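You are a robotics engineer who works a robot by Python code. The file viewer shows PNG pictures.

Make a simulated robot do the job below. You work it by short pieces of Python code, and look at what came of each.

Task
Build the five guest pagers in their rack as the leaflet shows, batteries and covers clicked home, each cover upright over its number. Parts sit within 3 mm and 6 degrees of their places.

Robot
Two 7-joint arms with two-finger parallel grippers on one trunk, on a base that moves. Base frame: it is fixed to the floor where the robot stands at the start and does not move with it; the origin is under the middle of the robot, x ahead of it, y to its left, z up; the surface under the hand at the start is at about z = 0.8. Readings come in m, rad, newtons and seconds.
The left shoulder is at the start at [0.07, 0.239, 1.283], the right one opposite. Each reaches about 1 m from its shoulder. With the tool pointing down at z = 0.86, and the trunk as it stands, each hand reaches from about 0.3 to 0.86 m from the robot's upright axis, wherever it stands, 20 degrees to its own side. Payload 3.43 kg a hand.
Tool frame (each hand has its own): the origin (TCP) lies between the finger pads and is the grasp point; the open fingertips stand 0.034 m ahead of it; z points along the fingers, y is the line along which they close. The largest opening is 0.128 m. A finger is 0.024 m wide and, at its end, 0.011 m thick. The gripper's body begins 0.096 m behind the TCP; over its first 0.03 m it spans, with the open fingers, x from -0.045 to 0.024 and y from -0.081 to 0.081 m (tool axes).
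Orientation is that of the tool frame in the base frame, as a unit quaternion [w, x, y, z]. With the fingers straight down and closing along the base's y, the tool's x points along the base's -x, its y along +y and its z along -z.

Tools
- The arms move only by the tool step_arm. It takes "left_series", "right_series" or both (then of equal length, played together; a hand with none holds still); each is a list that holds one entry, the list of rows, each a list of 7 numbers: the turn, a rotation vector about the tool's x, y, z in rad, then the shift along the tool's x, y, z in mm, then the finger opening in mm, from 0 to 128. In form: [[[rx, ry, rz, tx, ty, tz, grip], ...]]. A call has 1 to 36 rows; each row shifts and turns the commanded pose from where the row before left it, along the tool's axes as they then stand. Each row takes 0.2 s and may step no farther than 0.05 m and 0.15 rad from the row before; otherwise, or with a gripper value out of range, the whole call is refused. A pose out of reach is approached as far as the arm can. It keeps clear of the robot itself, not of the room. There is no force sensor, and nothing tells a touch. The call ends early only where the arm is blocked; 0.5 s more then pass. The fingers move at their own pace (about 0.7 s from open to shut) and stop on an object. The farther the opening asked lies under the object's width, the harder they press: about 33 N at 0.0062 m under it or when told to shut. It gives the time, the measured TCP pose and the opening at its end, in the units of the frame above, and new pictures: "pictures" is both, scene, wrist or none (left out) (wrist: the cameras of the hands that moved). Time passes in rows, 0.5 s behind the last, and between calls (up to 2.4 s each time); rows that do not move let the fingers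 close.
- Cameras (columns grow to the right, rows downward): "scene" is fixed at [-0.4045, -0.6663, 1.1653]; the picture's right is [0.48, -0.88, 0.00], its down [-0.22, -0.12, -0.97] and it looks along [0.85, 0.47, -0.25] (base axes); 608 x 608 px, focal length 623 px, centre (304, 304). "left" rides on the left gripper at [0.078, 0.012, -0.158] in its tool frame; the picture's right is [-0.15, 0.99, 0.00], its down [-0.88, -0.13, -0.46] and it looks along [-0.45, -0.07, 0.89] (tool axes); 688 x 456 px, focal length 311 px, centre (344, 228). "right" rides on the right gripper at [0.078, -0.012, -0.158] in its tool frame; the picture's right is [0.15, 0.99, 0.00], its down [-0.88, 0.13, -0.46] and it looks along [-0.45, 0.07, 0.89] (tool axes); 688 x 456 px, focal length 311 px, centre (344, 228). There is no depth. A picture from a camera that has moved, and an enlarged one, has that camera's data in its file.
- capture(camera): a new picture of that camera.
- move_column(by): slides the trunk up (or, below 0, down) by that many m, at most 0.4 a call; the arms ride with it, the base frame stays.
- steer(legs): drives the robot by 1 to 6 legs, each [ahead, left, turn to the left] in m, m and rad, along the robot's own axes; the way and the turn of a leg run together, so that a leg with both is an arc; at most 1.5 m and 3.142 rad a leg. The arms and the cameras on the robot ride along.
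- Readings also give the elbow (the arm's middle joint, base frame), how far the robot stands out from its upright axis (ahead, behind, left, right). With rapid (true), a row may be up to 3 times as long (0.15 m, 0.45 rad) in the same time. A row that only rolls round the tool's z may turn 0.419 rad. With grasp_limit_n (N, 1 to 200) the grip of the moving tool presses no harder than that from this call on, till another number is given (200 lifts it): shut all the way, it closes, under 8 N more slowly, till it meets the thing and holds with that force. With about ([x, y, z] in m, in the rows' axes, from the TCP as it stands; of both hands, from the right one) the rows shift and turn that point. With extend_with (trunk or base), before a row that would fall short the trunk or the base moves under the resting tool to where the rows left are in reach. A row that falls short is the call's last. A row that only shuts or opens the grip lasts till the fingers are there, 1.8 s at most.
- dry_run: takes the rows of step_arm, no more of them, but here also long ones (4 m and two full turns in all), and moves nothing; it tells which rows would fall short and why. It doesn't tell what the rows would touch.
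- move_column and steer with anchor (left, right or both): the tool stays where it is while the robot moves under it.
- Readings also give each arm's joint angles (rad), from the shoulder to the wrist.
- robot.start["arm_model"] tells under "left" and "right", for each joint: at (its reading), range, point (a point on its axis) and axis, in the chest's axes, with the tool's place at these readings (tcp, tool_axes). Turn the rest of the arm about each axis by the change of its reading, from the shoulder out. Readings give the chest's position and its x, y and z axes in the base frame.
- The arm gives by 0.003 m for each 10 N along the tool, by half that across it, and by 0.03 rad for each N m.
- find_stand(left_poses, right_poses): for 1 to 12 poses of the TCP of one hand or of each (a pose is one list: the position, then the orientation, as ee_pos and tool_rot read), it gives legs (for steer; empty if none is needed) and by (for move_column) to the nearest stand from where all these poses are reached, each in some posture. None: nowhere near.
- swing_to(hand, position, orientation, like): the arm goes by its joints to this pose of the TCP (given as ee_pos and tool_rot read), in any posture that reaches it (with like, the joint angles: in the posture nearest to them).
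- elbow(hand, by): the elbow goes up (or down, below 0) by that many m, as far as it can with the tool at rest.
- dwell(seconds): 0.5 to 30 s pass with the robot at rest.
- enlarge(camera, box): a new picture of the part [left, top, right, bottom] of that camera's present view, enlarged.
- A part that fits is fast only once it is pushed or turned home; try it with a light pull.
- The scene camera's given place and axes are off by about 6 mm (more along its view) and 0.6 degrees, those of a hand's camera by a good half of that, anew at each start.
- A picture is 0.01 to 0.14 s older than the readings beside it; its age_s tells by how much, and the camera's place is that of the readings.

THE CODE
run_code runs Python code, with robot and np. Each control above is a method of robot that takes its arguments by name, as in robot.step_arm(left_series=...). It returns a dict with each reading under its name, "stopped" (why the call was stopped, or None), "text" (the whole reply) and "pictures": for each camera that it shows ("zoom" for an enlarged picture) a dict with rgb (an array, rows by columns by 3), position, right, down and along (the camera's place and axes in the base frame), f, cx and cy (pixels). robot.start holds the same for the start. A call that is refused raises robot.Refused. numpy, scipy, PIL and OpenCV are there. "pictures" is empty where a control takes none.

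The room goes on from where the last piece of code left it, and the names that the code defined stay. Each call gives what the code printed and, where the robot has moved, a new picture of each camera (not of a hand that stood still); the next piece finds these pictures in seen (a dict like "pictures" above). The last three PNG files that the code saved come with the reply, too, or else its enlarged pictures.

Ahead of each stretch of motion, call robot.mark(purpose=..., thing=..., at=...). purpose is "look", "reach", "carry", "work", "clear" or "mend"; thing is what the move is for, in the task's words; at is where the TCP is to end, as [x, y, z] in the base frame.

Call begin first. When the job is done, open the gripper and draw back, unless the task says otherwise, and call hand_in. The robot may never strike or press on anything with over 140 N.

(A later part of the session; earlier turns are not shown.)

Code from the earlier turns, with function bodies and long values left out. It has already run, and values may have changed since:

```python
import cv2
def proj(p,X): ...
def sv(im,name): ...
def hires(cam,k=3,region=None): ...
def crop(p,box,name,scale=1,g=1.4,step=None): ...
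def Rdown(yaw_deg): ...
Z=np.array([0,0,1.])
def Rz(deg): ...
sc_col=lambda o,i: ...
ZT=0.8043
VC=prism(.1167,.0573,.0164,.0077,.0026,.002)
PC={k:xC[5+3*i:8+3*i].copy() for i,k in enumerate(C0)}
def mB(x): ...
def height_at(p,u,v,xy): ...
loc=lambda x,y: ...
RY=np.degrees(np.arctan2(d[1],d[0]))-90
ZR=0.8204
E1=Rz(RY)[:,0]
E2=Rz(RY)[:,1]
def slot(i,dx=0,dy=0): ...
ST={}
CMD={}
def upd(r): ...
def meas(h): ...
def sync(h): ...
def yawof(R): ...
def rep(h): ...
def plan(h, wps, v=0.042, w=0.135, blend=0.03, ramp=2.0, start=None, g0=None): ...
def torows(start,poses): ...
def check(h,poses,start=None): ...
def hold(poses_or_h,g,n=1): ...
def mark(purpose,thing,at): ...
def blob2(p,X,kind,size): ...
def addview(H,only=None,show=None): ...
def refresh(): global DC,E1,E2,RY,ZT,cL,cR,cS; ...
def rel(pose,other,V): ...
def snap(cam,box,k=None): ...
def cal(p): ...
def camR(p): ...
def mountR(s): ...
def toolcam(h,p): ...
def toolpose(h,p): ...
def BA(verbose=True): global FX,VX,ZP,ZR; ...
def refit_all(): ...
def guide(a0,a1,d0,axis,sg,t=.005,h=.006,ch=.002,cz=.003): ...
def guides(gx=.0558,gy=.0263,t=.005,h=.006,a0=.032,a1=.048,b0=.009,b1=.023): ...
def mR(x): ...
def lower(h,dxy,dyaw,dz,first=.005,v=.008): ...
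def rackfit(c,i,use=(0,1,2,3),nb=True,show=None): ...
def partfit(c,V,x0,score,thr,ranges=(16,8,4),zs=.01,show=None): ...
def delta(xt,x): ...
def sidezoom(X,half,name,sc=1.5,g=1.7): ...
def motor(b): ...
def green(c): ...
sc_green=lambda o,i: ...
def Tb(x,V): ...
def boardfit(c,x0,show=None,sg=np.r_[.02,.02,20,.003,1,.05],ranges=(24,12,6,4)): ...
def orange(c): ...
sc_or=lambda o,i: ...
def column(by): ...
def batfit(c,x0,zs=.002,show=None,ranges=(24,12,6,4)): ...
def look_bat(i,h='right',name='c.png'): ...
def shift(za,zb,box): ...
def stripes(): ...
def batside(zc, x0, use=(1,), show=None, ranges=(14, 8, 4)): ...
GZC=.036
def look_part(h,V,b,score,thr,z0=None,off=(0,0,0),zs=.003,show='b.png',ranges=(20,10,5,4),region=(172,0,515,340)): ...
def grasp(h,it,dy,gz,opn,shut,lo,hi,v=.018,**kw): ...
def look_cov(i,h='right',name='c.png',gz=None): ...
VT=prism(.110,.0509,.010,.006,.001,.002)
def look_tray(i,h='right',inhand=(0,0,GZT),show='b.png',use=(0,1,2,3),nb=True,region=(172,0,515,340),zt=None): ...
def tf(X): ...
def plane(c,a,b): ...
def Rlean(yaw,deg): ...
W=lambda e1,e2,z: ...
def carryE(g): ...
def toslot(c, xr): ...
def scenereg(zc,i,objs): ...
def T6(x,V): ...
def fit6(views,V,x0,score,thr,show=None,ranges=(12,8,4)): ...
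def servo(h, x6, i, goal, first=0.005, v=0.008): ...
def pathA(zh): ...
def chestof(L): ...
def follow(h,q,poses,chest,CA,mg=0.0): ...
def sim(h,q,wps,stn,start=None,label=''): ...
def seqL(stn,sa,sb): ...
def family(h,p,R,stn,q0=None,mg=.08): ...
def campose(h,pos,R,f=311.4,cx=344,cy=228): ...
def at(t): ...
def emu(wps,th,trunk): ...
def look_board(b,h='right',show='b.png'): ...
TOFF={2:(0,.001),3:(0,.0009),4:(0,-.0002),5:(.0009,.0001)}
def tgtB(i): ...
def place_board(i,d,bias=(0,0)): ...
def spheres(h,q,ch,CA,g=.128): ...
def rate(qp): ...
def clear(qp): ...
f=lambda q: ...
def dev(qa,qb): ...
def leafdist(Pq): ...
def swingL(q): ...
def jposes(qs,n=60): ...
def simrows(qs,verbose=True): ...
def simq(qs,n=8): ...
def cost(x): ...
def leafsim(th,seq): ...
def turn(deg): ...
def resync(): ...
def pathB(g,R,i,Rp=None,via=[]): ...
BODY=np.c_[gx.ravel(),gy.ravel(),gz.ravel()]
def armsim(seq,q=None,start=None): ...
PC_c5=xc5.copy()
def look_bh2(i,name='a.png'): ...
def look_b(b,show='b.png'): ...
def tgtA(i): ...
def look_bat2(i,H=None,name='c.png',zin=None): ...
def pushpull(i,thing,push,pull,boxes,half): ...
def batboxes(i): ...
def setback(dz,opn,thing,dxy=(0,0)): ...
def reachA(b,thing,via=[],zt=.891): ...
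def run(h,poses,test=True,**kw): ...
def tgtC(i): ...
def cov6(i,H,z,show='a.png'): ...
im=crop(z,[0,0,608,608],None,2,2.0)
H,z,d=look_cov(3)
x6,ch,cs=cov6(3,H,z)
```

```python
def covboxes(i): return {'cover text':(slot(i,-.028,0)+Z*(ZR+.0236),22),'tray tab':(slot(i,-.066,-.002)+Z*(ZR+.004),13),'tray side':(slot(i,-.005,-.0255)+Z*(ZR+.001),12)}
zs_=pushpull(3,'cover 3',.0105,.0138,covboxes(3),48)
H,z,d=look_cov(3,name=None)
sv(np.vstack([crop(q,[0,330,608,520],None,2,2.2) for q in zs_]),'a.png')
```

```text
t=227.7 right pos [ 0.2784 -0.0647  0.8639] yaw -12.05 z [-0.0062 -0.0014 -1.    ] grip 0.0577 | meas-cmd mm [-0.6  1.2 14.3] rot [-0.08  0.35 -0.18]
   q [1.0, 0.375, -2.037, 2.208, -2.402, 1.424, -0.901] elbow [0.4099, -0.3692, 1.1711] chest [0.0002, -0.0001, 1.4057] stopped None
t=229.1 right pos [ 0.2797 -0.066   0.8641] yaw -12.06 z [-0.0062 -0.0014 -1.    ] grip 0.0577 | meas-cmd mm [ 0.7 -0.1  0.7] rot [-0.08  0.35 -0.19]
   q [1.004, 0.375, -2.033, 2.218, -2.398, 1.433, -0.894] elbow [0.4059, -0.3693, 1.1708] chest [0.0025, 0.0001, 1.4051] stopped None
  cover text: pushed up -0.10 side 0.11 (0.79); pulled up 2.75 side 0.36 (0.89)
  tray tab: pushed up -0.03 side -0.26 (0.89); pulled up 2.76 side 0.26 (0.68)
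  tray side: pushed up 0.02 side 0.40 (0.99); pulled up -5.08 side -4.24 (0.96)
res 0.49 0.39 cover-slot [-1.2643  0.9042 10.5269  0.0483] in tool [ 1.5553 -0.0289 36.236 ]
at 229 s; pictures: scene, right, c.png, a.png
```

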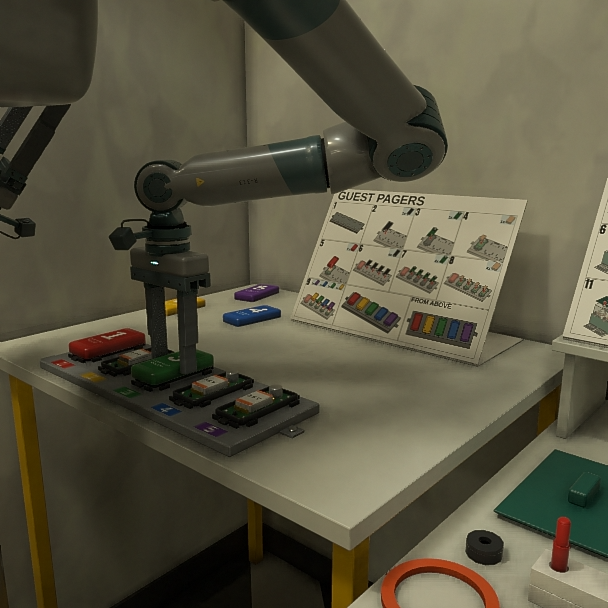

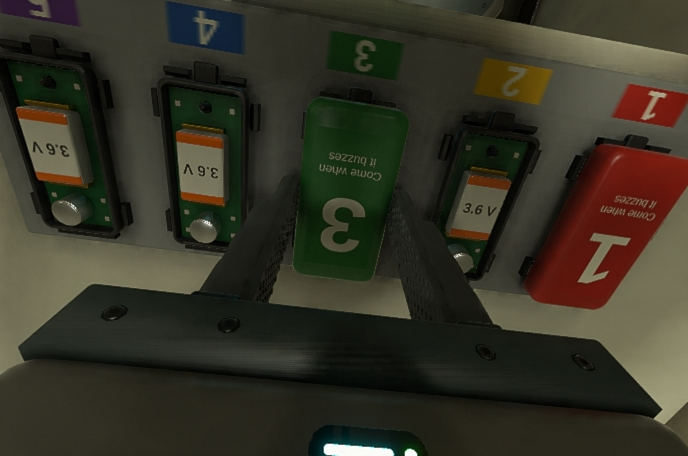

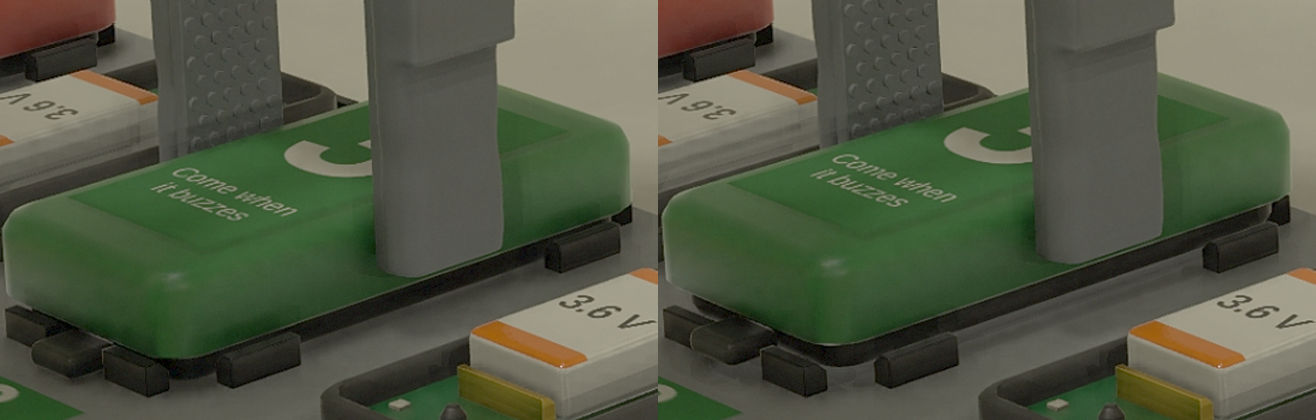

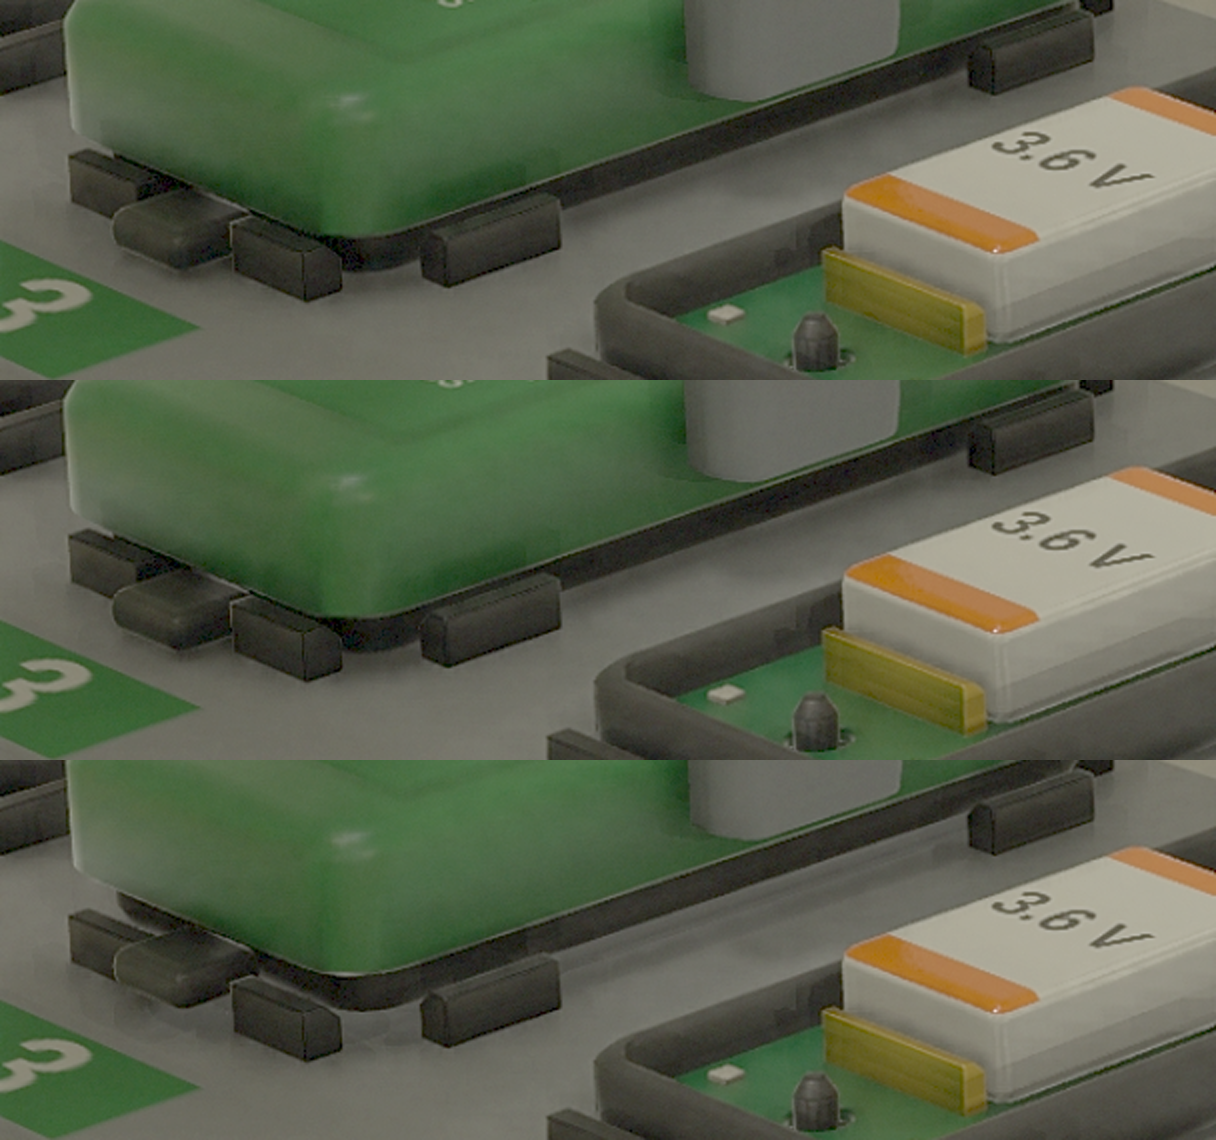

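```python
setback(.0036,68,'cover 3',(0,-.0002))
H,z,d=look_cov(3,name=None); FC={3:d}
b=PC['c4']; p,R=CMD['right']; Rb=Rdown(b[2]); g=np.r_[b[:2],ZT+GZC]
go=plan('right',[(np.r_[p[:2],.890],R,68,.022),(g+Z*.048,Rb,72),(g+Z*.028,Rb,72,.02)],blend=.015)
armsim([('go',go),('dn',plan('right',[(g,Rb,72)],start=go[-1][:2]))])
mark('reach','cover 4',g); run('right',go)
H,x,it,dy=look_part('right',VC,b,sc_col,.08)
```

```text
t=229.8 right pos [ 0.2792 -0.0652  0.862 ] yaw -12.06 z [-0.0044 -0.0036 -1.    ] grip 0.0577 | meas-cmd mm [0.2 0.9 2.2] rot [-0.2   0.25 -0.19]
   q [1.0, 0.375, -2.037, 2.213, -2.403, 1.428, -0.897] elbow [0.4075, -0.3673, 1.1719] chest [0.0025, 0.0001, 1.4052] stopped None
t=230.5 right pos [ 0.2787 -0.0646  0.8604] yaw -12.06 z [-0.0062 -0.0014 -1.    ] grip 0.0675 | meas-cmd mm [-0.3  1.5  0.6] rot [-0.08  0.35 -0.19]
   q [1.005, 0.372, -2.046, 2.211, -2.403, 1.421, -0.89] elbow [0.4091, -0.3686, 1.1721] chest [0.0026, 0.0002, 1.4056] stopped None
res 0.42 0.30 cover-slot [-0.9798  0.4449  7.9413  0.033 ] in tool [ 1.0932 -0.4529 35.7428]
  go err 0 forearm, body, wrist, camera to leaflet; back; wall [0.145 0.083 0.106 0.203 0.201 0.204] q [ 1.18  0.02 -1.78  0.96 -1.79  1.18 -1.76]
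  dn err 0 forearm, body, wrist, camera to leaflet; back; wall [0.132 0.069 0.094 0.19  0.201 0.204] q [ 1.14 -0.01 -1.78  0.87 -1.79  1.14 -1.81]
t=234.2 right pos [0.6484 0.0349 0.8672] yaw -20.04 z [-0.001  -0.0059 -1.    ] grip 0.0715 | meas-cmd mm [ 0.9 -0.1  0. ] rot [-0.34  0.06  0.08]
   q [1.176, 0.028, -1.761, 0.993, -1.815, 1.201, -1.738] elbow [0.4627, -0.2158, 1.2347] chest [0.003, 0.0007, 1.4062] stopped None
fit [  0.6502   0.0363 -20.1509   0.8059] res 0.13 in tool [-0.2069  2.1677 62.7651] dyaw -0.07
at 234 s; pictures: scene, right, b.png
```

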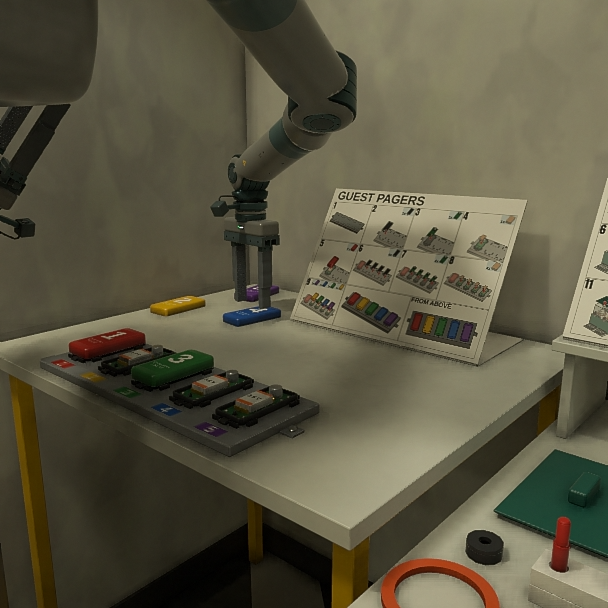

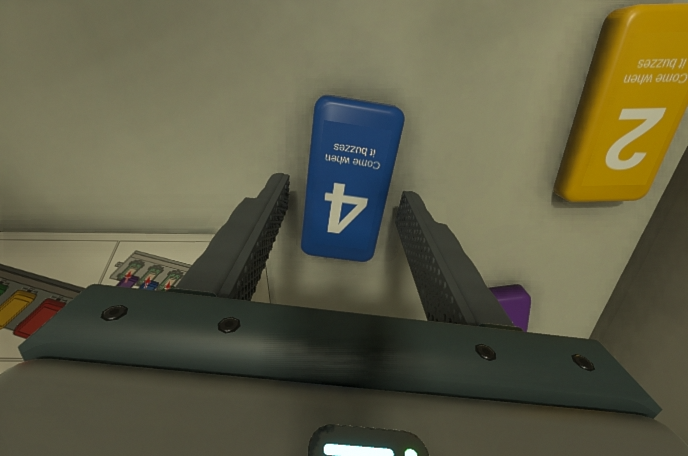

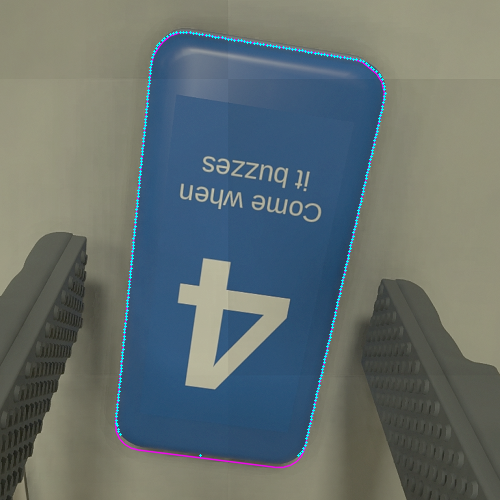

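```python
it[2]=.0635; it[0]+=.0003
g,R2=grasp('right',it,dy,GZC,72,47,.053,.06)
tg=tgtC(4)-Z*.001; Rp=Rdown(RY+.3)
cy=plan('right',[(np.r_[g[:2],.885]-E1*.006,R2,47,.025),(np.r_[tg[:2],.893],Rp,47),(tg,Rp,47,.015)],blend=.018)
armsim([('carry',cy)])
mark('carry','cover 4',tg-Z*.017); run('right',cy)
def covcheck(i,ty):
    H,z,d=look_cov(i,name=None); x6,ch,cs=cov6(i,H,z); xs=fit6([cs],VC,x6,sc_col,.08)
    im=crop(z,[0,0,608,608],None,2,2.0)
    for V,x_,col in((VT,np.r_[ty[0],ty[1],0,0,0,0],(255,0,255)),(VC,np.r_[d[:2]/1000,x6[2],0,0,d[3]],(0,255,255))):
        uv=proj(cs,T6(x_,V))*2; hull=cv2.convexHull(uv.astype('float32')); cv2.polylines(im,[(hull*8).astype('int32')],True,col,1,cv2.LINE_AA,3)
    sv(im[200:1050],'b.png'); return H,z,d,x6
H,z,d,x6=covcheck(4,TOFF[4])
```

```text
t=235.8 right pos [0.6488 0.0369 0.84  ] yaw -20.73 z [-0.003  -0.0055 -1.    ] grip 0.0576 | meas-cmd mm [ 0.7 -0.2  0.3] rot [-0.32  0.17 -0.55]
   q [1.136, -0.009, -1.766, 0.899, -1.819, 1.166, -1.778] elbow [0.4565, -0.2039, 1.2203] chest [0.003, 0.0009, 1.4062] stopped None
  carry err 0 forearm, body, wrist, camera to leaflet; back; wall [0.138 0.075 0.099 0.196 0.202 0.202] q [ 1.01  0.62 -2.1   2.37 -2.51  1.39 -0.96]
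t=240.2 right pos [ 0.2596 -0.153   0.8787] yaw -12.29 z [-0.0055  0.0046 -1.    ] grip 0.0576 | meas-cmd mm [0.6 1.3 0.6] rot [ 0.26  0.32 -0.27]
   q [1.0, 0.614, -2.084, 2.377, -2.513, 1.412, -0.953] elbow [0.3678, -0.464, 1.1927] chest [0.0032, -0.0008, 1.4043] stopped None
res 0.38 0.49 cover-slot [-0.9227  1.0521 22.8653 -0.0334] in tool [ 0.6558 -0.0238 37.4882]
pose mm [-0.8449  1.1885 22.4688] roll pitch yaw [1.4023 0.0868 0.1721] res 0.73
pose mm [-0.8161 -0.0104 22.3928] roll pitch yaw [0.4221 0.2468 0.0306] res 0.29
at 240 s; pictures: scene, right, a.png, b.png
```

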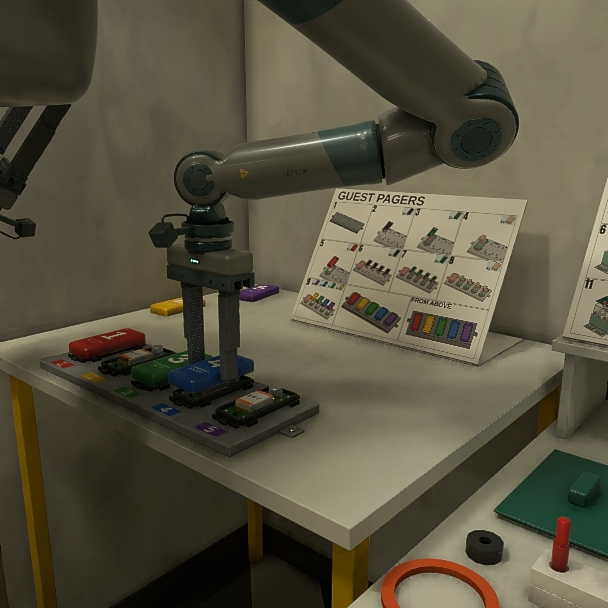

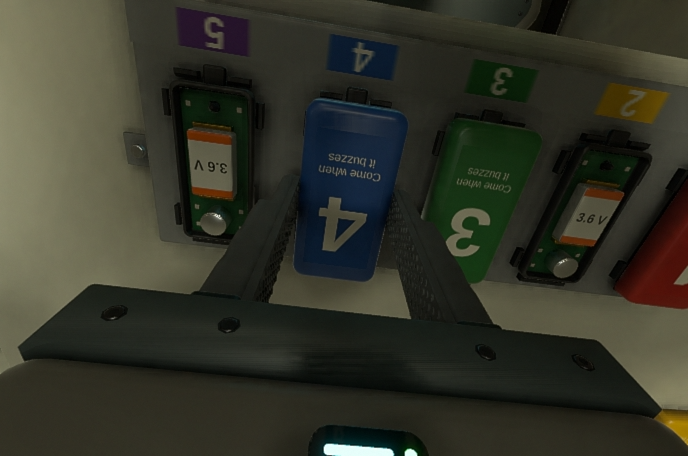

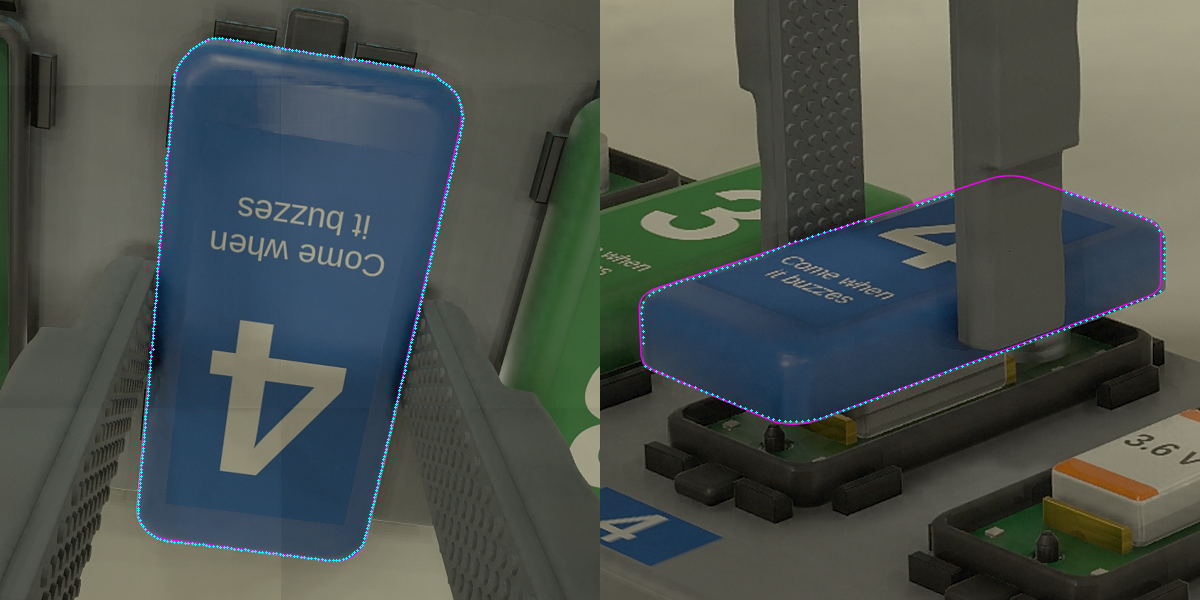

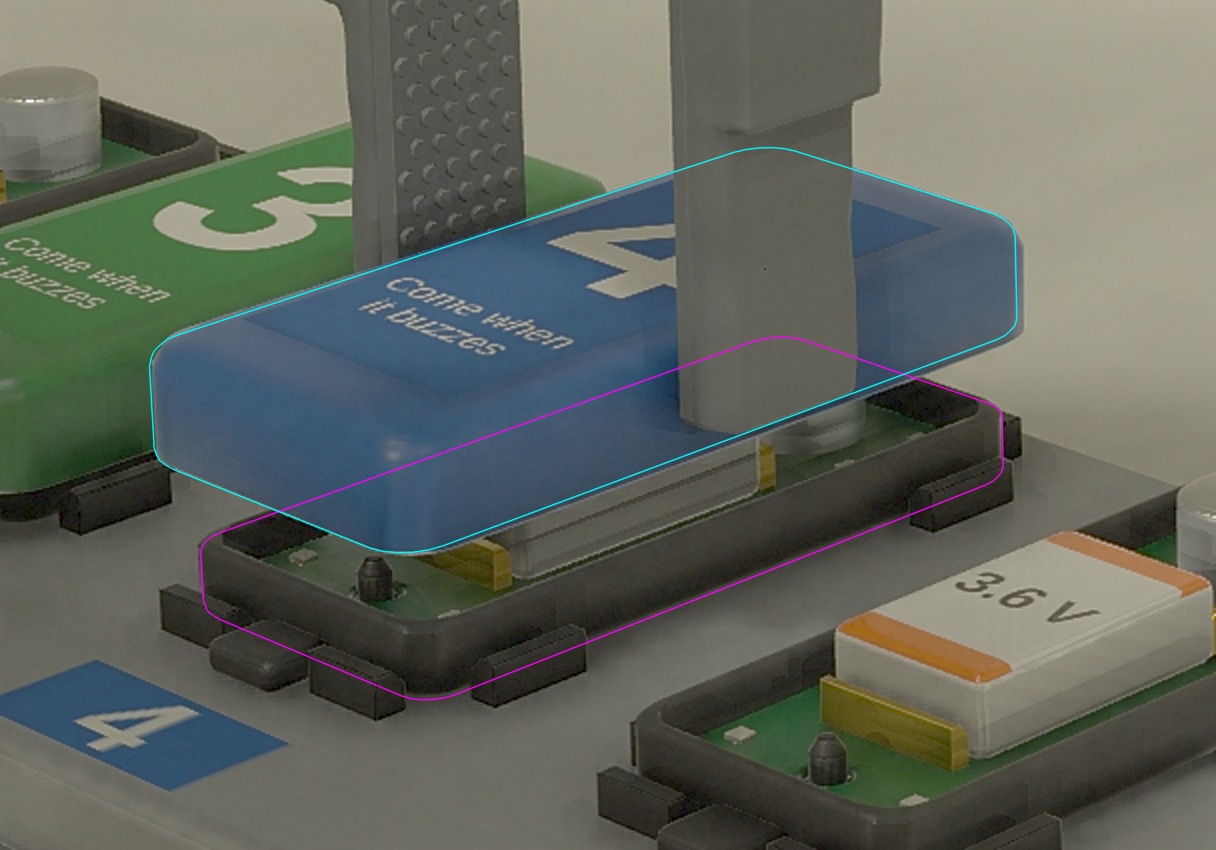

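```python
run('right',lower('right',(.0004,-.0011),0,.0155))
H,z,d=look_cov(4,name=None); x6,ch,cs=cov6(4,H,z,None)
assert x6[2]<.0085 and abs(x6[4])<1, 'not down'
zs_=pushpull(4,'cover 4',.0105,.0138,covboxes(4),52)
H,z,d=look_cov(4,name=None)
sv(np.vstack([crop(q,[0,320,608,520],None,2,2.2) for q in zs_]),'a.png')
```

```text
t=241.5 right pos [ 0.2582 -0.1542  0.8645] yaw -12.29 z [-0.0055  0.0046 -1.    ] grip 0.0576 | meas-cmd mm [-0.9  1.3  1.9] rot [ 0.26  0.32 -0.27]
   q [0.993, 0.611, -2.108, 2.344, -2.534, 1.377, -0.955] elbow [0.3666, -0.4597, 1.1893] chest [0.0031, -0.001, 1.4042] stopped None
res 0.35 0.47 cover-slot [-0.8231 -0.9427  8.48   -0.0128] in tool [ 0.6577 -0.033  37.5339]
pose mm [-0.8014 -0.8295  8.3224] roll pitch yaw [1.1977 0.2121 0.165 ] res 0.61
t=242.6 right pos [ 0.2589 -0.1541  0.8634] yaw -12.17 z [-0.0024 -0.0038 -1.    ] grip 0.0576 | meas-cmd mm [-0.2  1.4 11.3] rot [-0.22  0.14 -0.15]
   q [0.991, 0.606, -2.107, 2.337, -2.531, 1.382, -0.956] elbow [0.3664, -0.4612, 1.1894] chest [-0.0008, 0.0003, 1.4065] stopped None
t=244.0 right pos [ 0.2585 -0.1535  0.8672] yaw -12.29 z [-0.0022 -0.0018 -1.    ] grip 0.0576 | meas-cmd mm [-0.6  2.   1.3] rot [-0.1   0.13 -0.27]
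   q [0.995, 0.609, -2.103, 2.351, -2.529, 1.391, -0.953] elbow [0.3714, -0.4583, 1.19] chest [0.0021, -0.001, 1.4049] stopped None
  cover text: pushed up -1.52 side -0.23 (0.89); pulled up 2.62 side 0.00 (0.90)
Traceback (most recent call last):
  File "code130", line 4, in <module>
    zs_=pushpull(4,'cover 4',.0105,.0138,covboxes(4),52)
  File "code108", line 7, in pushpull
    u,v=proj(cz,P); bx=[u-r,v-r,u+r,v+r]; a,qa=shift(z0,z1,bx); b_,qb=shift(z0,z2,bx)
                                                                      ~~~~~^^^^^^^^^^
  File "code41", line 9, in shift
    return np.array([i-25+sub(*m[j,i-1:i+2]),j-25+sub(*m[j-1:j+2,i])]),float(m.max())
                          ~~~^^^^^^^^^^^^^^^
TypeError: shift.<locals>.<lambda>() missing 3 required positional arguments: 'l', 'c', and 'r'
at 244 s; pictures: scene, right, 996_zoom.png, 998_zoom.png, 1000_zoom.png
```

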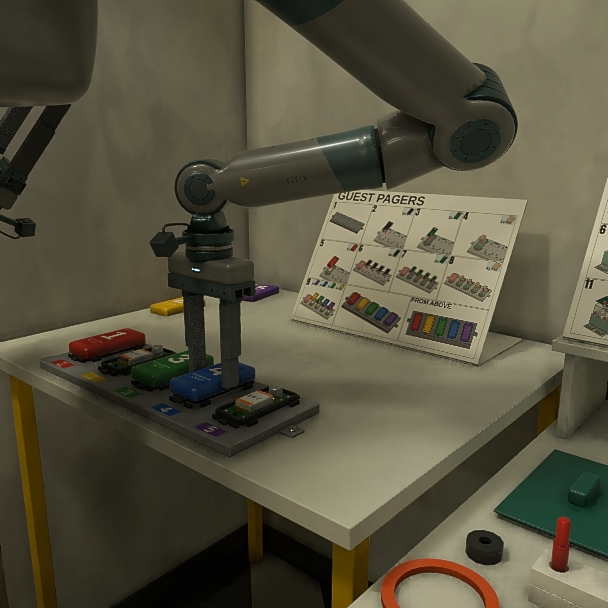

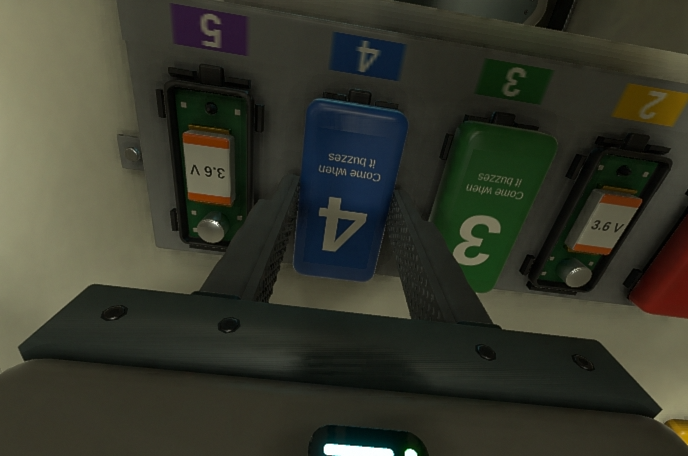

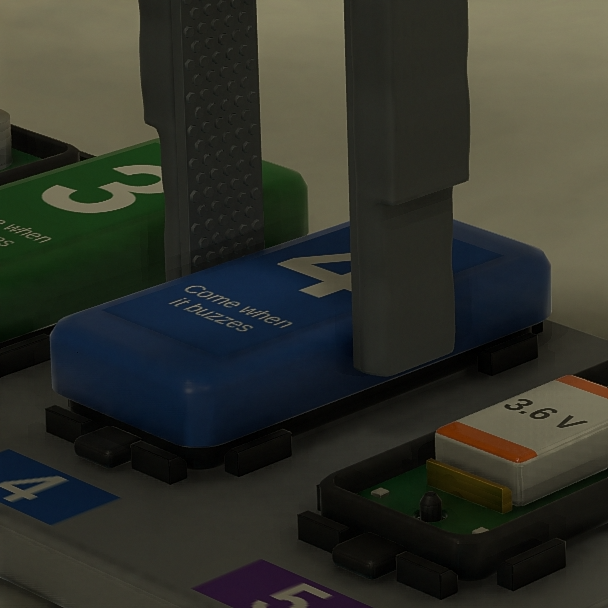

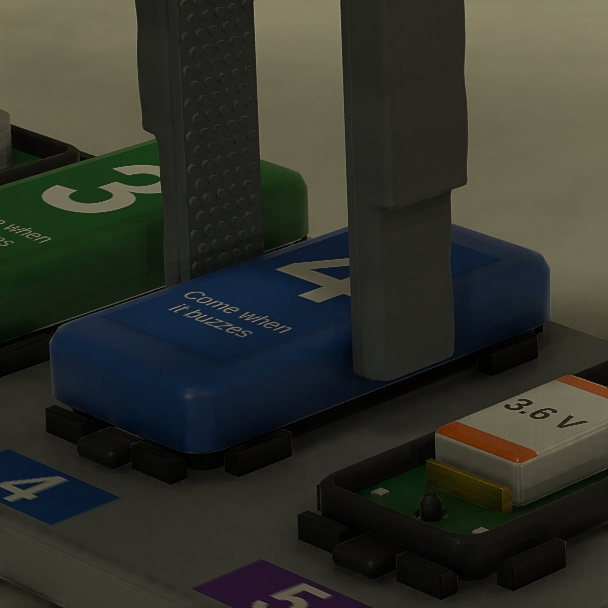

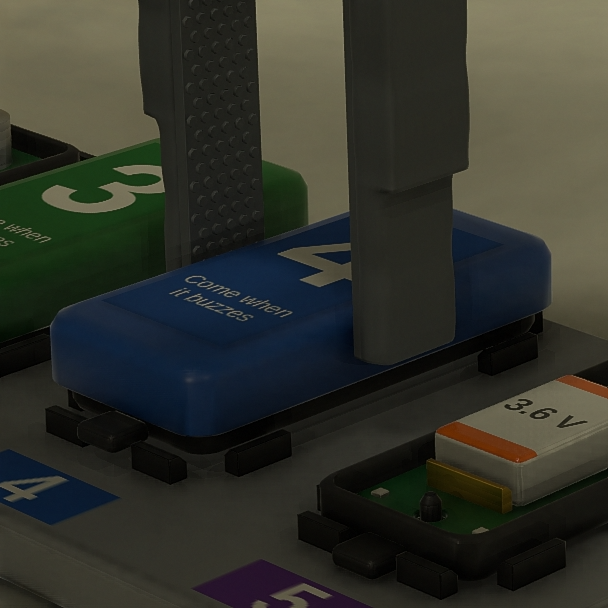

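```python
def shift(za,zb,box):
    a=cv2.cvtColor(za['rgb'],cv2.COLOR_RGB2GRAY).astype('float32'); b=cv2.cvtColor(zb['rgb'],cv2.COLOR_RGB2GRAY).astype('float32')
    x0,y0,x1,y1=[int(v) for v in box]; m=cv2.matchTemplate(b[y0-25:y1+25,x0-9:x1+9],a[y0:y1,x0:x1],cv2.TM_CCOEFF_NORMED)
    j,i=np.unravel_index(m[1:-1,1:-1].argmax(),m[1:-1,1:-1].shape); j+=1;i+=1; sub=lambda l,c,r:np.clip((l-r)/(2*(l-2*c+r)),-1,1)
    return np.array([i-9+sub(*m[j,i-1:i+2]),j-25+sub(*m[j-1:j+2,i])]),float(m[j,i])
H,z,d=look_cov(4,name=None); crop(z,[0,250,608,560],'a.png',2,2.2)
# plan at a turned base, in my own arm model
def simturn(th,seq,q=None):
    chh,CAA=chestof(ST); h0=ST['robot x, y, heading']; M=Rz(th-np.degrees(h0[2])); ch2=M@chh; 
    return ch2,M
print(BODY); print(tf(np.r_[PC['c2'][:2],0]),tf(np.r_[PC_c5[:2],0]))
```

```text
res 0.35 0.47 cover-slot [-0.6099 -1.0669 11.7412  0.0406] in tool [ 0.6898 -0.0261 37.4048]
[[-0.045  -0.066  -0.146 ]
 [-0.045  -0.066  -0.1293]
 [-0.045  -0.066  -0.1127]
 [-0.045  -0.066  -0.096 ]
 [-0.0351 -0.066  -0.146 ]
 [-0.0351 -0.066  -0.1293]
 [-0.0351 -0.066  -0.1127]
 [-0.0351 -0.066  -0.096 ]
 [-0.0253 -0.066  -0.146 ]
 [-0.0253 -0.066  -0.1293]
 [-0.0253 -0.066  -0.1127]
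 [-0.0253 -0.066  -0.096 ]
 [-0.0154 -0.066  -0.146 ]
 [-0.0154 -0.066  -0.1293]
 [-0.0154 -0.066  -0.1127]
 [-0.0154 -0.066  -0.096 ]
 [-0.0056 -0.066  -0.146 ]
 [-0.0056 -0.066  -0.1293]
 [-0.0056 -0.066  -0.1127]
 [-0.0056 -0.066  -0.096 ]
 [ 0.0043 -0.066  -0.146 ]
 [ 0.0043 -0.066  -0.1293]
 [ 0.0043 -0.066  -0.1127]
 [ 0.0043 -0.066  -0.096 ]
 [ 0.0141 -0.066  -0.146 ]
 [ 0.0141 -0.066  -0.1293]
 [ 0.0141 -0.066  -0.1127]
 [ 0.0141 -0.066  -0.096 ]
 [ 0.024  -0.066  -0.146 ]
 [ 0.024  -0.066  -0.1293]
 [ 0.024  -0.066  -0.1127]
 [ 0.024  -0.066  -0.096 ]
 [-0.045  -0.044  -0.146 ]
 [-0.045  -0.044  -0.1293]
 [-0.045  -0.044  -0.1127]
 [-0.045  -0.044  -0.096 ]
 [-0.0351 -0.044  -0.146 ]
 [-0.0351 -0.044  -0.1293]
 [-0.0351 -0.044  -0.1127]
 [-0.0351 -0.044  -0.096 ]
 [-0.0253 -0.044  -0.146 ]
 [-0.0253 -0.044  -0.1293]
 [-0.0253 -0.044  -0.1127]
 [-0.0253 -0.044  -0.096 ]
 [-0.0154 -0.044  -0.146 ]
 [-0.0154 -0.044  -0.1293]
 [-0.0154 -0.044  -0.1127]
 [-0.0154 -0.044  -0.096 ]
 [-0.0056 -0.044  -0.146 ]
 [-0.0056 -0.044  -0.1293]
 [-0.0056 -0.044  -0.1127]
 [-0.0056 -0.044  -0.096 ]
 [ 0.0043 -0.044  -0.146 ]
 [ 0.0043 -0.044  -0.1293]
 [ 0.0043 -0.044  -0.1127]
 [ 0.0043 -0.044  -0.096 ]
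 [ 0.0141 -0.044  -0.146 ]
 [ 0.0141 -0.044  -0.1293]
 [ 0.0141 -0.044  -0.1127]
 [ 0.0141 -0.044  -0.096 ]
 [ 0.024  -0.044  -0.146 ]
 [ 0.024  -0.044  -0.1293]
 [ 0.024  -0.044  -0.1127]
 [ 0.024  -0.044  -0.096 ]
 [-0.045  -0.022  -0.146 ]
 [-0.045  -0.022  -0.1293]
 [-0.045  -0.022  -0.1127]
 [-0.045  -0.022  -0.096 ]
 [-0.0351 -0.022  -0.146 ]
 [-0.0351 -0.022  -0.1293]
 [-0.0351 -0.022  -0.1127]
 [-0.0351 -0.022  -0.096 ]
 [-0.0253 -0.022  -0.146 ]
 [-0.0253 -0.022  -0.1293]
 [-0.0253 -0.022  -0.1127]
 [-0.0253 -0.022  -0.096 ]
 [-0.0154 -0.022  -0.146 ]
 [-0.0154 -0.022  -0.1293]
 [-0.0154 -0.022  -0.1127]
 [-0.0154 -0.022  -0.096 ]
 [-0.0056 -0.022  -0.146 ]
 [-0.0056 -0.022  -0.1293]
 [-0.0056 -0.022  -0.1127]
 [-0.0056 -0.022  -0.096 ]
 [ 0.0043 -0.022  -0.146 ]
 [ 0.0043 -0.022  -0.1293]
 [ 0.0043 -0.022  -0.1127]
 [ 0.0043 -0.022  -0.096 ]
 [ 0.0141 -0.022  -0.146 ]
 [ 0.0141 -0.022  -0.1293]
 [ 0.0141 -0.022  -0.1127]
 [ 0.0141 -0.022  -0.096 ]
 [ 0.024  -0.022  -0.146 ]
 [ 0.024  -0.022  -0.1293]
 [ 0.024  -0.022  -0.1127]
 [ 0.024  -0.022  -0.096 ]
 [-0.045   0.     -0.146 ]
 [-0.045   0.     -0.1293]
 [-0.045   0.     -0.1127]
 [-0.045   0.     -0.096 ]
 [-0.0351  0.     -0.146 ]
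 [-0.0351  0.     -0.1293]
 [-0.0351  0.     -0.1127]
 [-0.0351  0.     -0.096 ]
 [-0.0253  0.     -0.146 ]
 [-0.0253  0.     -0.1293]
 [-0.0253  0.     -0.1127]
 [-0.0253  0.     -0.096 ]
 [-0.0154  0.     -0.146 ]
 [-0.0154  0.     -0.1293]
 [-0.0154  0.     -0.1127]
 [-0.0154  0.     -0.096 ]
 [-0.0056  0.     -0.146 ]
 [-0.0056  0.     -0.1293]
 [-0.0056  0.     -0.1127]
 [-0.0056  0.     -0.096 ]
 [ 0.0043  0.     -0.146 ]
 [ 0.0043  0.     -0.1293]
 [ 0.0043  0.     -0.1127]
 [ 0.0043  0.     -0.096 ]
 [ 0.0141  0.     -0.146 ]
 [ 0.0141  0.     -0.1293]
 [ 0.0141  0.     -0.1127]
 [ 0.0141  0.     -0.096 ]
 [ 0.024   0.     -0.146 ]
 [ 0.024   0.     -0.1293]
 [ 0.024   0.     -0.1127]
 [ 0.024   0.     -0.096 ]
 [-0.045   0.022  -0.146 ]
 [-0.045   0.022  -0.1293]
 [-0.045   0.022  -0.1127]
 [-0.045   0.022  -0.096 ]
 [-0.0351  0.022  -0.146 ]
 [-0.0351  0.022  -0.1293]
 [-0.0351  0.022  -0.1127]
 [-0.0351  0.022  -0.096 ]
 [-0.0253  0.022  -0.146 ]
 [-0.0253  0.022  -0.1293]
 [-0.0253  0.022  -0.1127]
 [-0.0253  0.022  -0.096 ]
 [-0.0154  0.022  -0.146 ]
 [-0.0154  0.022  -0.1293]
 [-0.0154  0.022  -0.1127]
 [-0.0154  0.022  -0.096 ]
 [-0.0056  0.022  -0.146 ]
 [-0.0056  0.022  -0.1293]
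 [-0.0056  0.022  -0.1127]
 [-0.0056  0.022  -0.096 ]
 [ 0.0043  0.022  -0.146 ]
 [ 0.0043  0.022  -0.1293]
 [ 0.0043  0.022  -0.1127]
 [ 0.0043  0.022  -0.096 ]
 [ 0.0141  0.022  -0.146 ]
 [ 0.0141  0.022  -0.1293]
 [ 0.0141  0.022  -0.1127]
 [ 0.0141  0.022  -0.096 ]
 [ 0.024   0.022  -0.146 ]
 [ 0.024   0.022  -0.1293]
 [ 0.024   0.022  -0.1127]
 [ 0.024   0.022  -0.096 ]
 [-0.045   0.044  -0.146 ]
 [-0.045   0.044  -0.1293]
 [-0.045   0.044  -0.1127]
 [-0.045   0.044  -0.096 ]
 [-0.0351  0.044  -0.146 ]
 [-0.0351  0.044  -0.1293]
 [-0.0351  0.044  -0.1127]
 [-0.0351  0.044  -0.096 ]
 [-0.0253  0.044  -0.146 ]
 [-0.0253  0.044  -0.1293]
 [-0.0253  0.044  -0.1127]
 [-0.0253  0.044  -0.096 ]
 [-0.0154  0.044  -0.146 ]
 [-0.0154  0.044  -0.1293]
 [-0.0154  0.044  -0.1127]
 [-0.0154  0.044  -0.096 ]
 [-0.0056  0.044  -0.146 ]
 [-0.0056  0.044  -0.1293]
 [-0.0056  0.044  -0.1127]
 [-0.0056  0.044  -0.096 ]
 [ 0.0043  0.044  -0.146 ]
 [ 0.0043  0.044  -0.1293]
 [ 0.0043  0.044  -0.1127]
 [ 0.0043  0.044  -0.096 ]
 [ 0.0141  0.044  -0.146 ]
 [ 0.0141  0.044  -0.1293]
 [ 0.0141  0.044  -0.1127]
 [ 0.0141  0.044  -0.096 ]
 [ 0.024   0.044  -0.146 ]
 [ 0.024   0.044  -0.1293]
 [ 0.024   0.044  -0.1127]
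 [ 0.024   0.044  -0.096 ]
 [-0.045   0.066  -0.146 ]
 [-0.045   0.066  -0.1293]
 [-0.045   0.066  -0.1127]
 [-0.045   0.066  -0.096 ]
 [-0.0351  0.066  -0.146 ]
 [-0.0351  0.066  -0.1293]
 [-0.0351  0.066  -0.1127]
 [-0.0351  0.066  -0.096 ]
 [-0.0253  0.066  -0.146 ]
 [-0.0253  0.066  -0.1293]
 [-0.0253  0.066  -0.1127]
 [-0.0253  0.066  -0.096 ]
 [-0.0154  0.066  -0.146 ]
 [-0.0154  0.066  -0.1293]
 [-0.0154  0.066  -0.1127]
 [-0.0154  0.066  -0.096 ]
 [-0.0056  0.066  -0.146 ]
 [-0.0056  0.066  -0.1293]
 [-0.0056  0.066  -0.1127]
 [-0.0056  0.066  -0.096 ]
 [ 0.0043  0.066  -0.146 ]
 [ 0.0043  0.066  -0.1293]
 [ 0.0043  0.066  -0.1127]
 [ 0.0043  0.066  -0.096 ]
 [ 0.0141  0.066  -0.146 ]
 [ 0.0141  0.066  -0.1293]
 [ 0.0141  0.066  -0.1127]
 [ 0.0141  0.066  -0.096 ]
 [ 0.024   0.066  -0.146 ]
 [ 0.024   0.066  -0.1293]
 [ 0.024   0.066  -0.1127]
 [ 0.024   0.066  -0.096 ]]
[0.5732 0.3547 0.    ] [0.7798 0.3136 0.    ]
at 244 s; pictures: a.png
```

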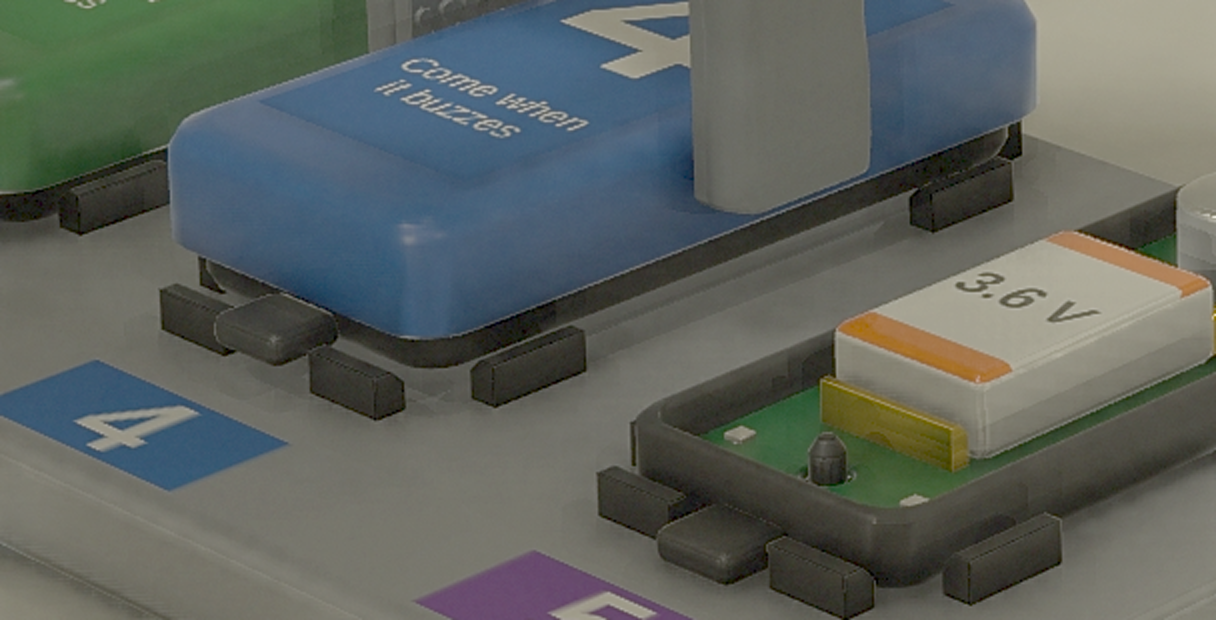

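```python
def simat(th,seq,q,dz=0):
    chh,CAA=chestof(ST); M=Rz(th-np.degrees(ST['robot x, y, heading'][2])); chh=chh+Z*dz; CAA=M@CAA
    for nm,ps in seq:
        o,err=follow('right',q,ps,chh,CAA,mg=.02); q=o[-1][0]; ld=[]; Q=np.array([a[0] for a in o])
        for a,pz in zip(o,ps):
            fa=np.array([a[1][3]+(a[1][5]-a[1][3])*s for s in np.linspace(0,1,20)]); Bd=pz[0]+BODY@pz[1].T; nk=np.array([pz[0]-pz[1][:,2]*s for s in np.linspace(.15,.236,6)]); cm=pz[0]+pz[1]@[.085,-.012,-.17]
            ld.append([(leafdist(fa)-.05).min(),leafdist(Bd).min(),min((.88-Bd@E1).min(),(.88-nk@E1-.05).min()),(.445-Bd@E2).min()])
        print(f'  {nm} err {err.max()*1000:.0f} fore,body,back,wall',np.min(ld,0).round(3),'j4 %.2f..%.2f'%(Q[:,3].min(),Q[:,3].max()),'q',q.round(2))
    return q
p,R=CMD['right']; q0=p-Z*.0048
for th,dz in((40,0),(38,0),(40,-.02),(35,-.02),(33,-.03)):
    print('heading',th,'dz',dz)
    pre=np.array([.47,-.19,.905]); out=plan('right',[(np.r_[q0[:2],.888],R,68,.022),(pre,Rdown(-10.4-th),72)],blend=.015,start=(q0,R))
    q=simat(-.3,[('out',out)],np.array(ST['right_joint angles']))
    s=(Rz(th)@pre+Z*dz,Rdown(-10.4)); g2=np.r_[PC['c2'][:2],ZT+GZC]; Ra=Rdown(PC['c2'][2]); t2=tgtC(2); Rp=Rdown(RY); g5=np.r_[PC_c5[:2],ZT+GZC]; R5=Rdown(PC_c5[2])
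    a1=plan('right',[(g2+Z*.046,Ra,72),(g2,Ra,72,.02)],start=s)
    a2=plan('right',[(np.r_[g2[:2],.885]-E2*.01,Ra,47,.025),(np.r_[t2[:2],.893],Rp,47),(t2-Z*.028,Rp,47,.015)],start=(g2,Ra),blend=.018)
    a3=plan('right',[(np.r_[t2[:2],.89],Rp,68,.025),(g5+Z*.046,R5,72),(g5,R5,72,.02)],start=a2[-1][:2],blend=.018)
    simat(th,[('c2',a1),('slot2',a2),('c5',a3)],q,dz)
```

```text
heading 40 dz 0
  out err 0 fore,body,back,wall [0.26  0.176 0.304 0.463] j4 1.96..2.38 q [ 1.18  0.7  -1.83  1.96 -2.07  1.23 -0.87]
  c2 err 0 fore,body,back,wall [0.211 0.213 0.257 0.023] j4 1.28..1.92 q [ 1.15  0.55 -1.79  1.28 -1.82  1.07 -1.41]
  slot2 err 0 fore,body,back,wall [0.198 0.213 0.257 0.025] j4 1.31..2.42 q [ 0.85  0.7  -2.01  2.34 -2.6   1.41 -0.36]
  c5 err 0 fore,body,back,wall [0.13  0.104 0.046 0.059] j4 0.47..2.41 q [ 1.14  0.46 -1.76  0.47 -1.41  1.06 -2.37]
heading 38 dz 0
  out err 0 fore,body,back,wall [0.26  0.177 0.305 0.463] j4 1.96..2.38 q [ 1.19  0.7  -1.84  1.96 -2.06  1.23 -0.91]
  c2 err 0 fore,body,back,wall [0.215 0.213 0.257 0.023] j4 1.25..1.92 q [ 1.16  0.5  -1.79  1.25 -1.81  1.07 -1.44]
  slot2 err 0 fore,body,back,wall [0.201 0.213 0.257 0.025] j4 1.28..2.40 q [ 0.87  0.67 -2.01  2.32 -2.58  1.41 -0.39]
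  c5 err 0 fore,body,back,wall [0.135 0.104 0.046 0.059] j4 0.31..2.40 q [ 1.13  0.35 -1.74  0.31 -1.39  1.09 -2.46]
heading 40 dz -0.02
  out err 0 fore,body,back,wall [0.26  0.176 0.304 0.463] j4 1.96..2.38 q [ 1.18  0.7  -1.83  1.96 -2.07  1.23 -0.87]
  c2 err 0 fore,body,back,wall [0.204 0.213 0.257 0.023] j4 1.33..1.93 q [ 1.18  0.57 -1.78  1.33 -1.82  1.09 -1.39]
  slot2 err 0 fore,body,back,wall [0.189 0.213 0.257 0.025] j4 1.36..2.47 q [ 0.88  0.71 -2.    2.39 -2.58  1.44 -0.35]
  c5 err 0 fore,body,back,wall [0.123 0.104 0.046 0.059] j4 0.60..2.46 q [ 1.18  0.51 -1.77  0.6  -1.44  1.07 -2.29]
heading 35 dz -0.02
  out err 0 fore,body,back,wall [0.26  0.178 0.307 0.462] j4 1.96..2.38 q [ 1.2   0.7  -1.85  1.96 -2.06  1.22 -0.95]
  c2 err 0 fore,body,back,wall [0.212 0.212 0.257 0.023] j4 1.24..1.92 q [ 1.19  0.45 -1.79  1.24 -1.8   1.11 -1.46]
  slot2 err 0 fore,body,back,wall [0.197 0.213 0.257 0.025] j4 1.27..2.43 q [ 0.93  0.64 -2.02  2.35 -2.52  1.43 -0.4 ]
  c5 err 0 fore,body,back,wall [0.134 0.104 0.046 0.059] j4 0.18..2.42 q [ 1.16  0.24 -1.72  0.18 -1.39  1.13 -2.54]
heading 33 dz -0.03
  out err 0 fore,body,back,wall [0.26  0.179 0.308 0.461] j4 1.96..2.38 q [ 1.2   0.7  -1.86  1.96 -2.06  1.22 -0.99]
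  c2 err 0 fore,body,back,wall [0.21  0.203 0.257 0.023] j4 1.23..1.92 q [ 1.21  0.41 -1.79  1.23 -1.78  1.13 -1.47]
  slot2 err 0 fore,body,back,wall [0.196 0.213 0.257 0.025] j4 1.25..2.44 q [ 0.97  0.61 -2.02  2.36 -2.49  1.44 -0.4 ]
  c5 err 5 fore,body,back,wall [0.134 0.104 0.046 0.059] j4 0.21..2.43 q [ 1.18  0.22 -1.73  0.21 -1.41  1.15 -2.51]
at 244 s; pictures: none, as the robot has not moved
```

```python
setback(.0048,68,'cover 4',(.0002,.0009))
H,z,d=look_cov(4,name=None); FC[4]=d; crop(z,[0,150,608,560],'a.png',1.6,2.0)
p,R=CMD['right']; pre=np.array([.47,-.19,.905]); out=plan('right',[(np.r_[p[:2],.888],R,68,.022),(pre,Rdown(-50.4),72)],blend=.015)
mark('reach','cover 2',np.r_[PC['c2'][:2],ZT+GZC]); run('right',out)
r=turn(40); H=hires('right',4,[172,0,515,340]); print(CMD['right'][0],yawof(CMD['right'][1])); resync(); CMD['right'][0][2]+=.001; print(CMD['right'][0],yawof(CMD['right'][1]))
```

```text
t=244.9 right pos [ 0.2591 -0.1544  0.8638] yaw -12.29 z [-0.0002 -0.002  -1.    ] grip 0.0576 | meas-cmd mm [-0.4  0.3  2.7] rot [-0.11  0.01 -0.27]
   q [0.99, 0.606, -2.105, 2.34, -2.536, 1.388, -0.955] elbow [0.3692, -0.4578, 1.1886] chest [0.0021, -0.001, 1.4051] stopped None
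t=245.5 right pos [ 0.2593 -0.153   0.8636] yaw -12.29 z [-0.0002 -0.002  -1.    ] grip 0.0675 | meas-cmd mm [-0.2  1.7  2.5] rot [-0.11  0.01 -0.27]
   q [0.988, 0.604, -2.105, 2.339, -2.536, 1.388, -0.953] elbow [0.3696, -0.4579, 1.1889] chest [0.0021, -0.0011, 1.405] stopped None
res 0.37 0.47 cover-slot [-0.4945 -0.1362  7.9979  0.1508] in tool [ 0.1723 -0.0549 36.6385]
t=247.7 right pos [ 0.4698 -0.1893  0.9063] yaw -50.42 z [-0.0081  0.0016 -1.    ] grip 0.0718 | meas-cmd mm [-0.2  0.7  1.3] rot [ 0.09  0.46 -0.01]
   q [1.166, 0.71, -1.808, 1.979, -2.068, 1.257, -0.874] elbow [0.3851, -0.4941, 1.2626] chest [0.0018, -0.0009, 1.4049] stopped None
[0.0002, -0.0, 0.699] None
t=249.9 right pos [0.482  0.1571 0.9061] yaw -10.33 z [-0.0043 -0.0036 -1.    ] grip 0.0718 | meas-cmd mm [-2.3 -3.   1.1] rot [-0.21  0.25 -0.32]
   q [1.166, 0.71, -1.81, 1.979, -2.07, 1.258, -0.873] elbow [0.6139, -0.1301, 1.2628] chest [0.0031, 0.0017, 1.4044] stopped None
[0.4843 0.1601 0.905 ] -10.006475443276976
[0.4828 0.157  0.9063] -10.127064517361735
at 250 s; pictures: scene, right, left, a.png
```

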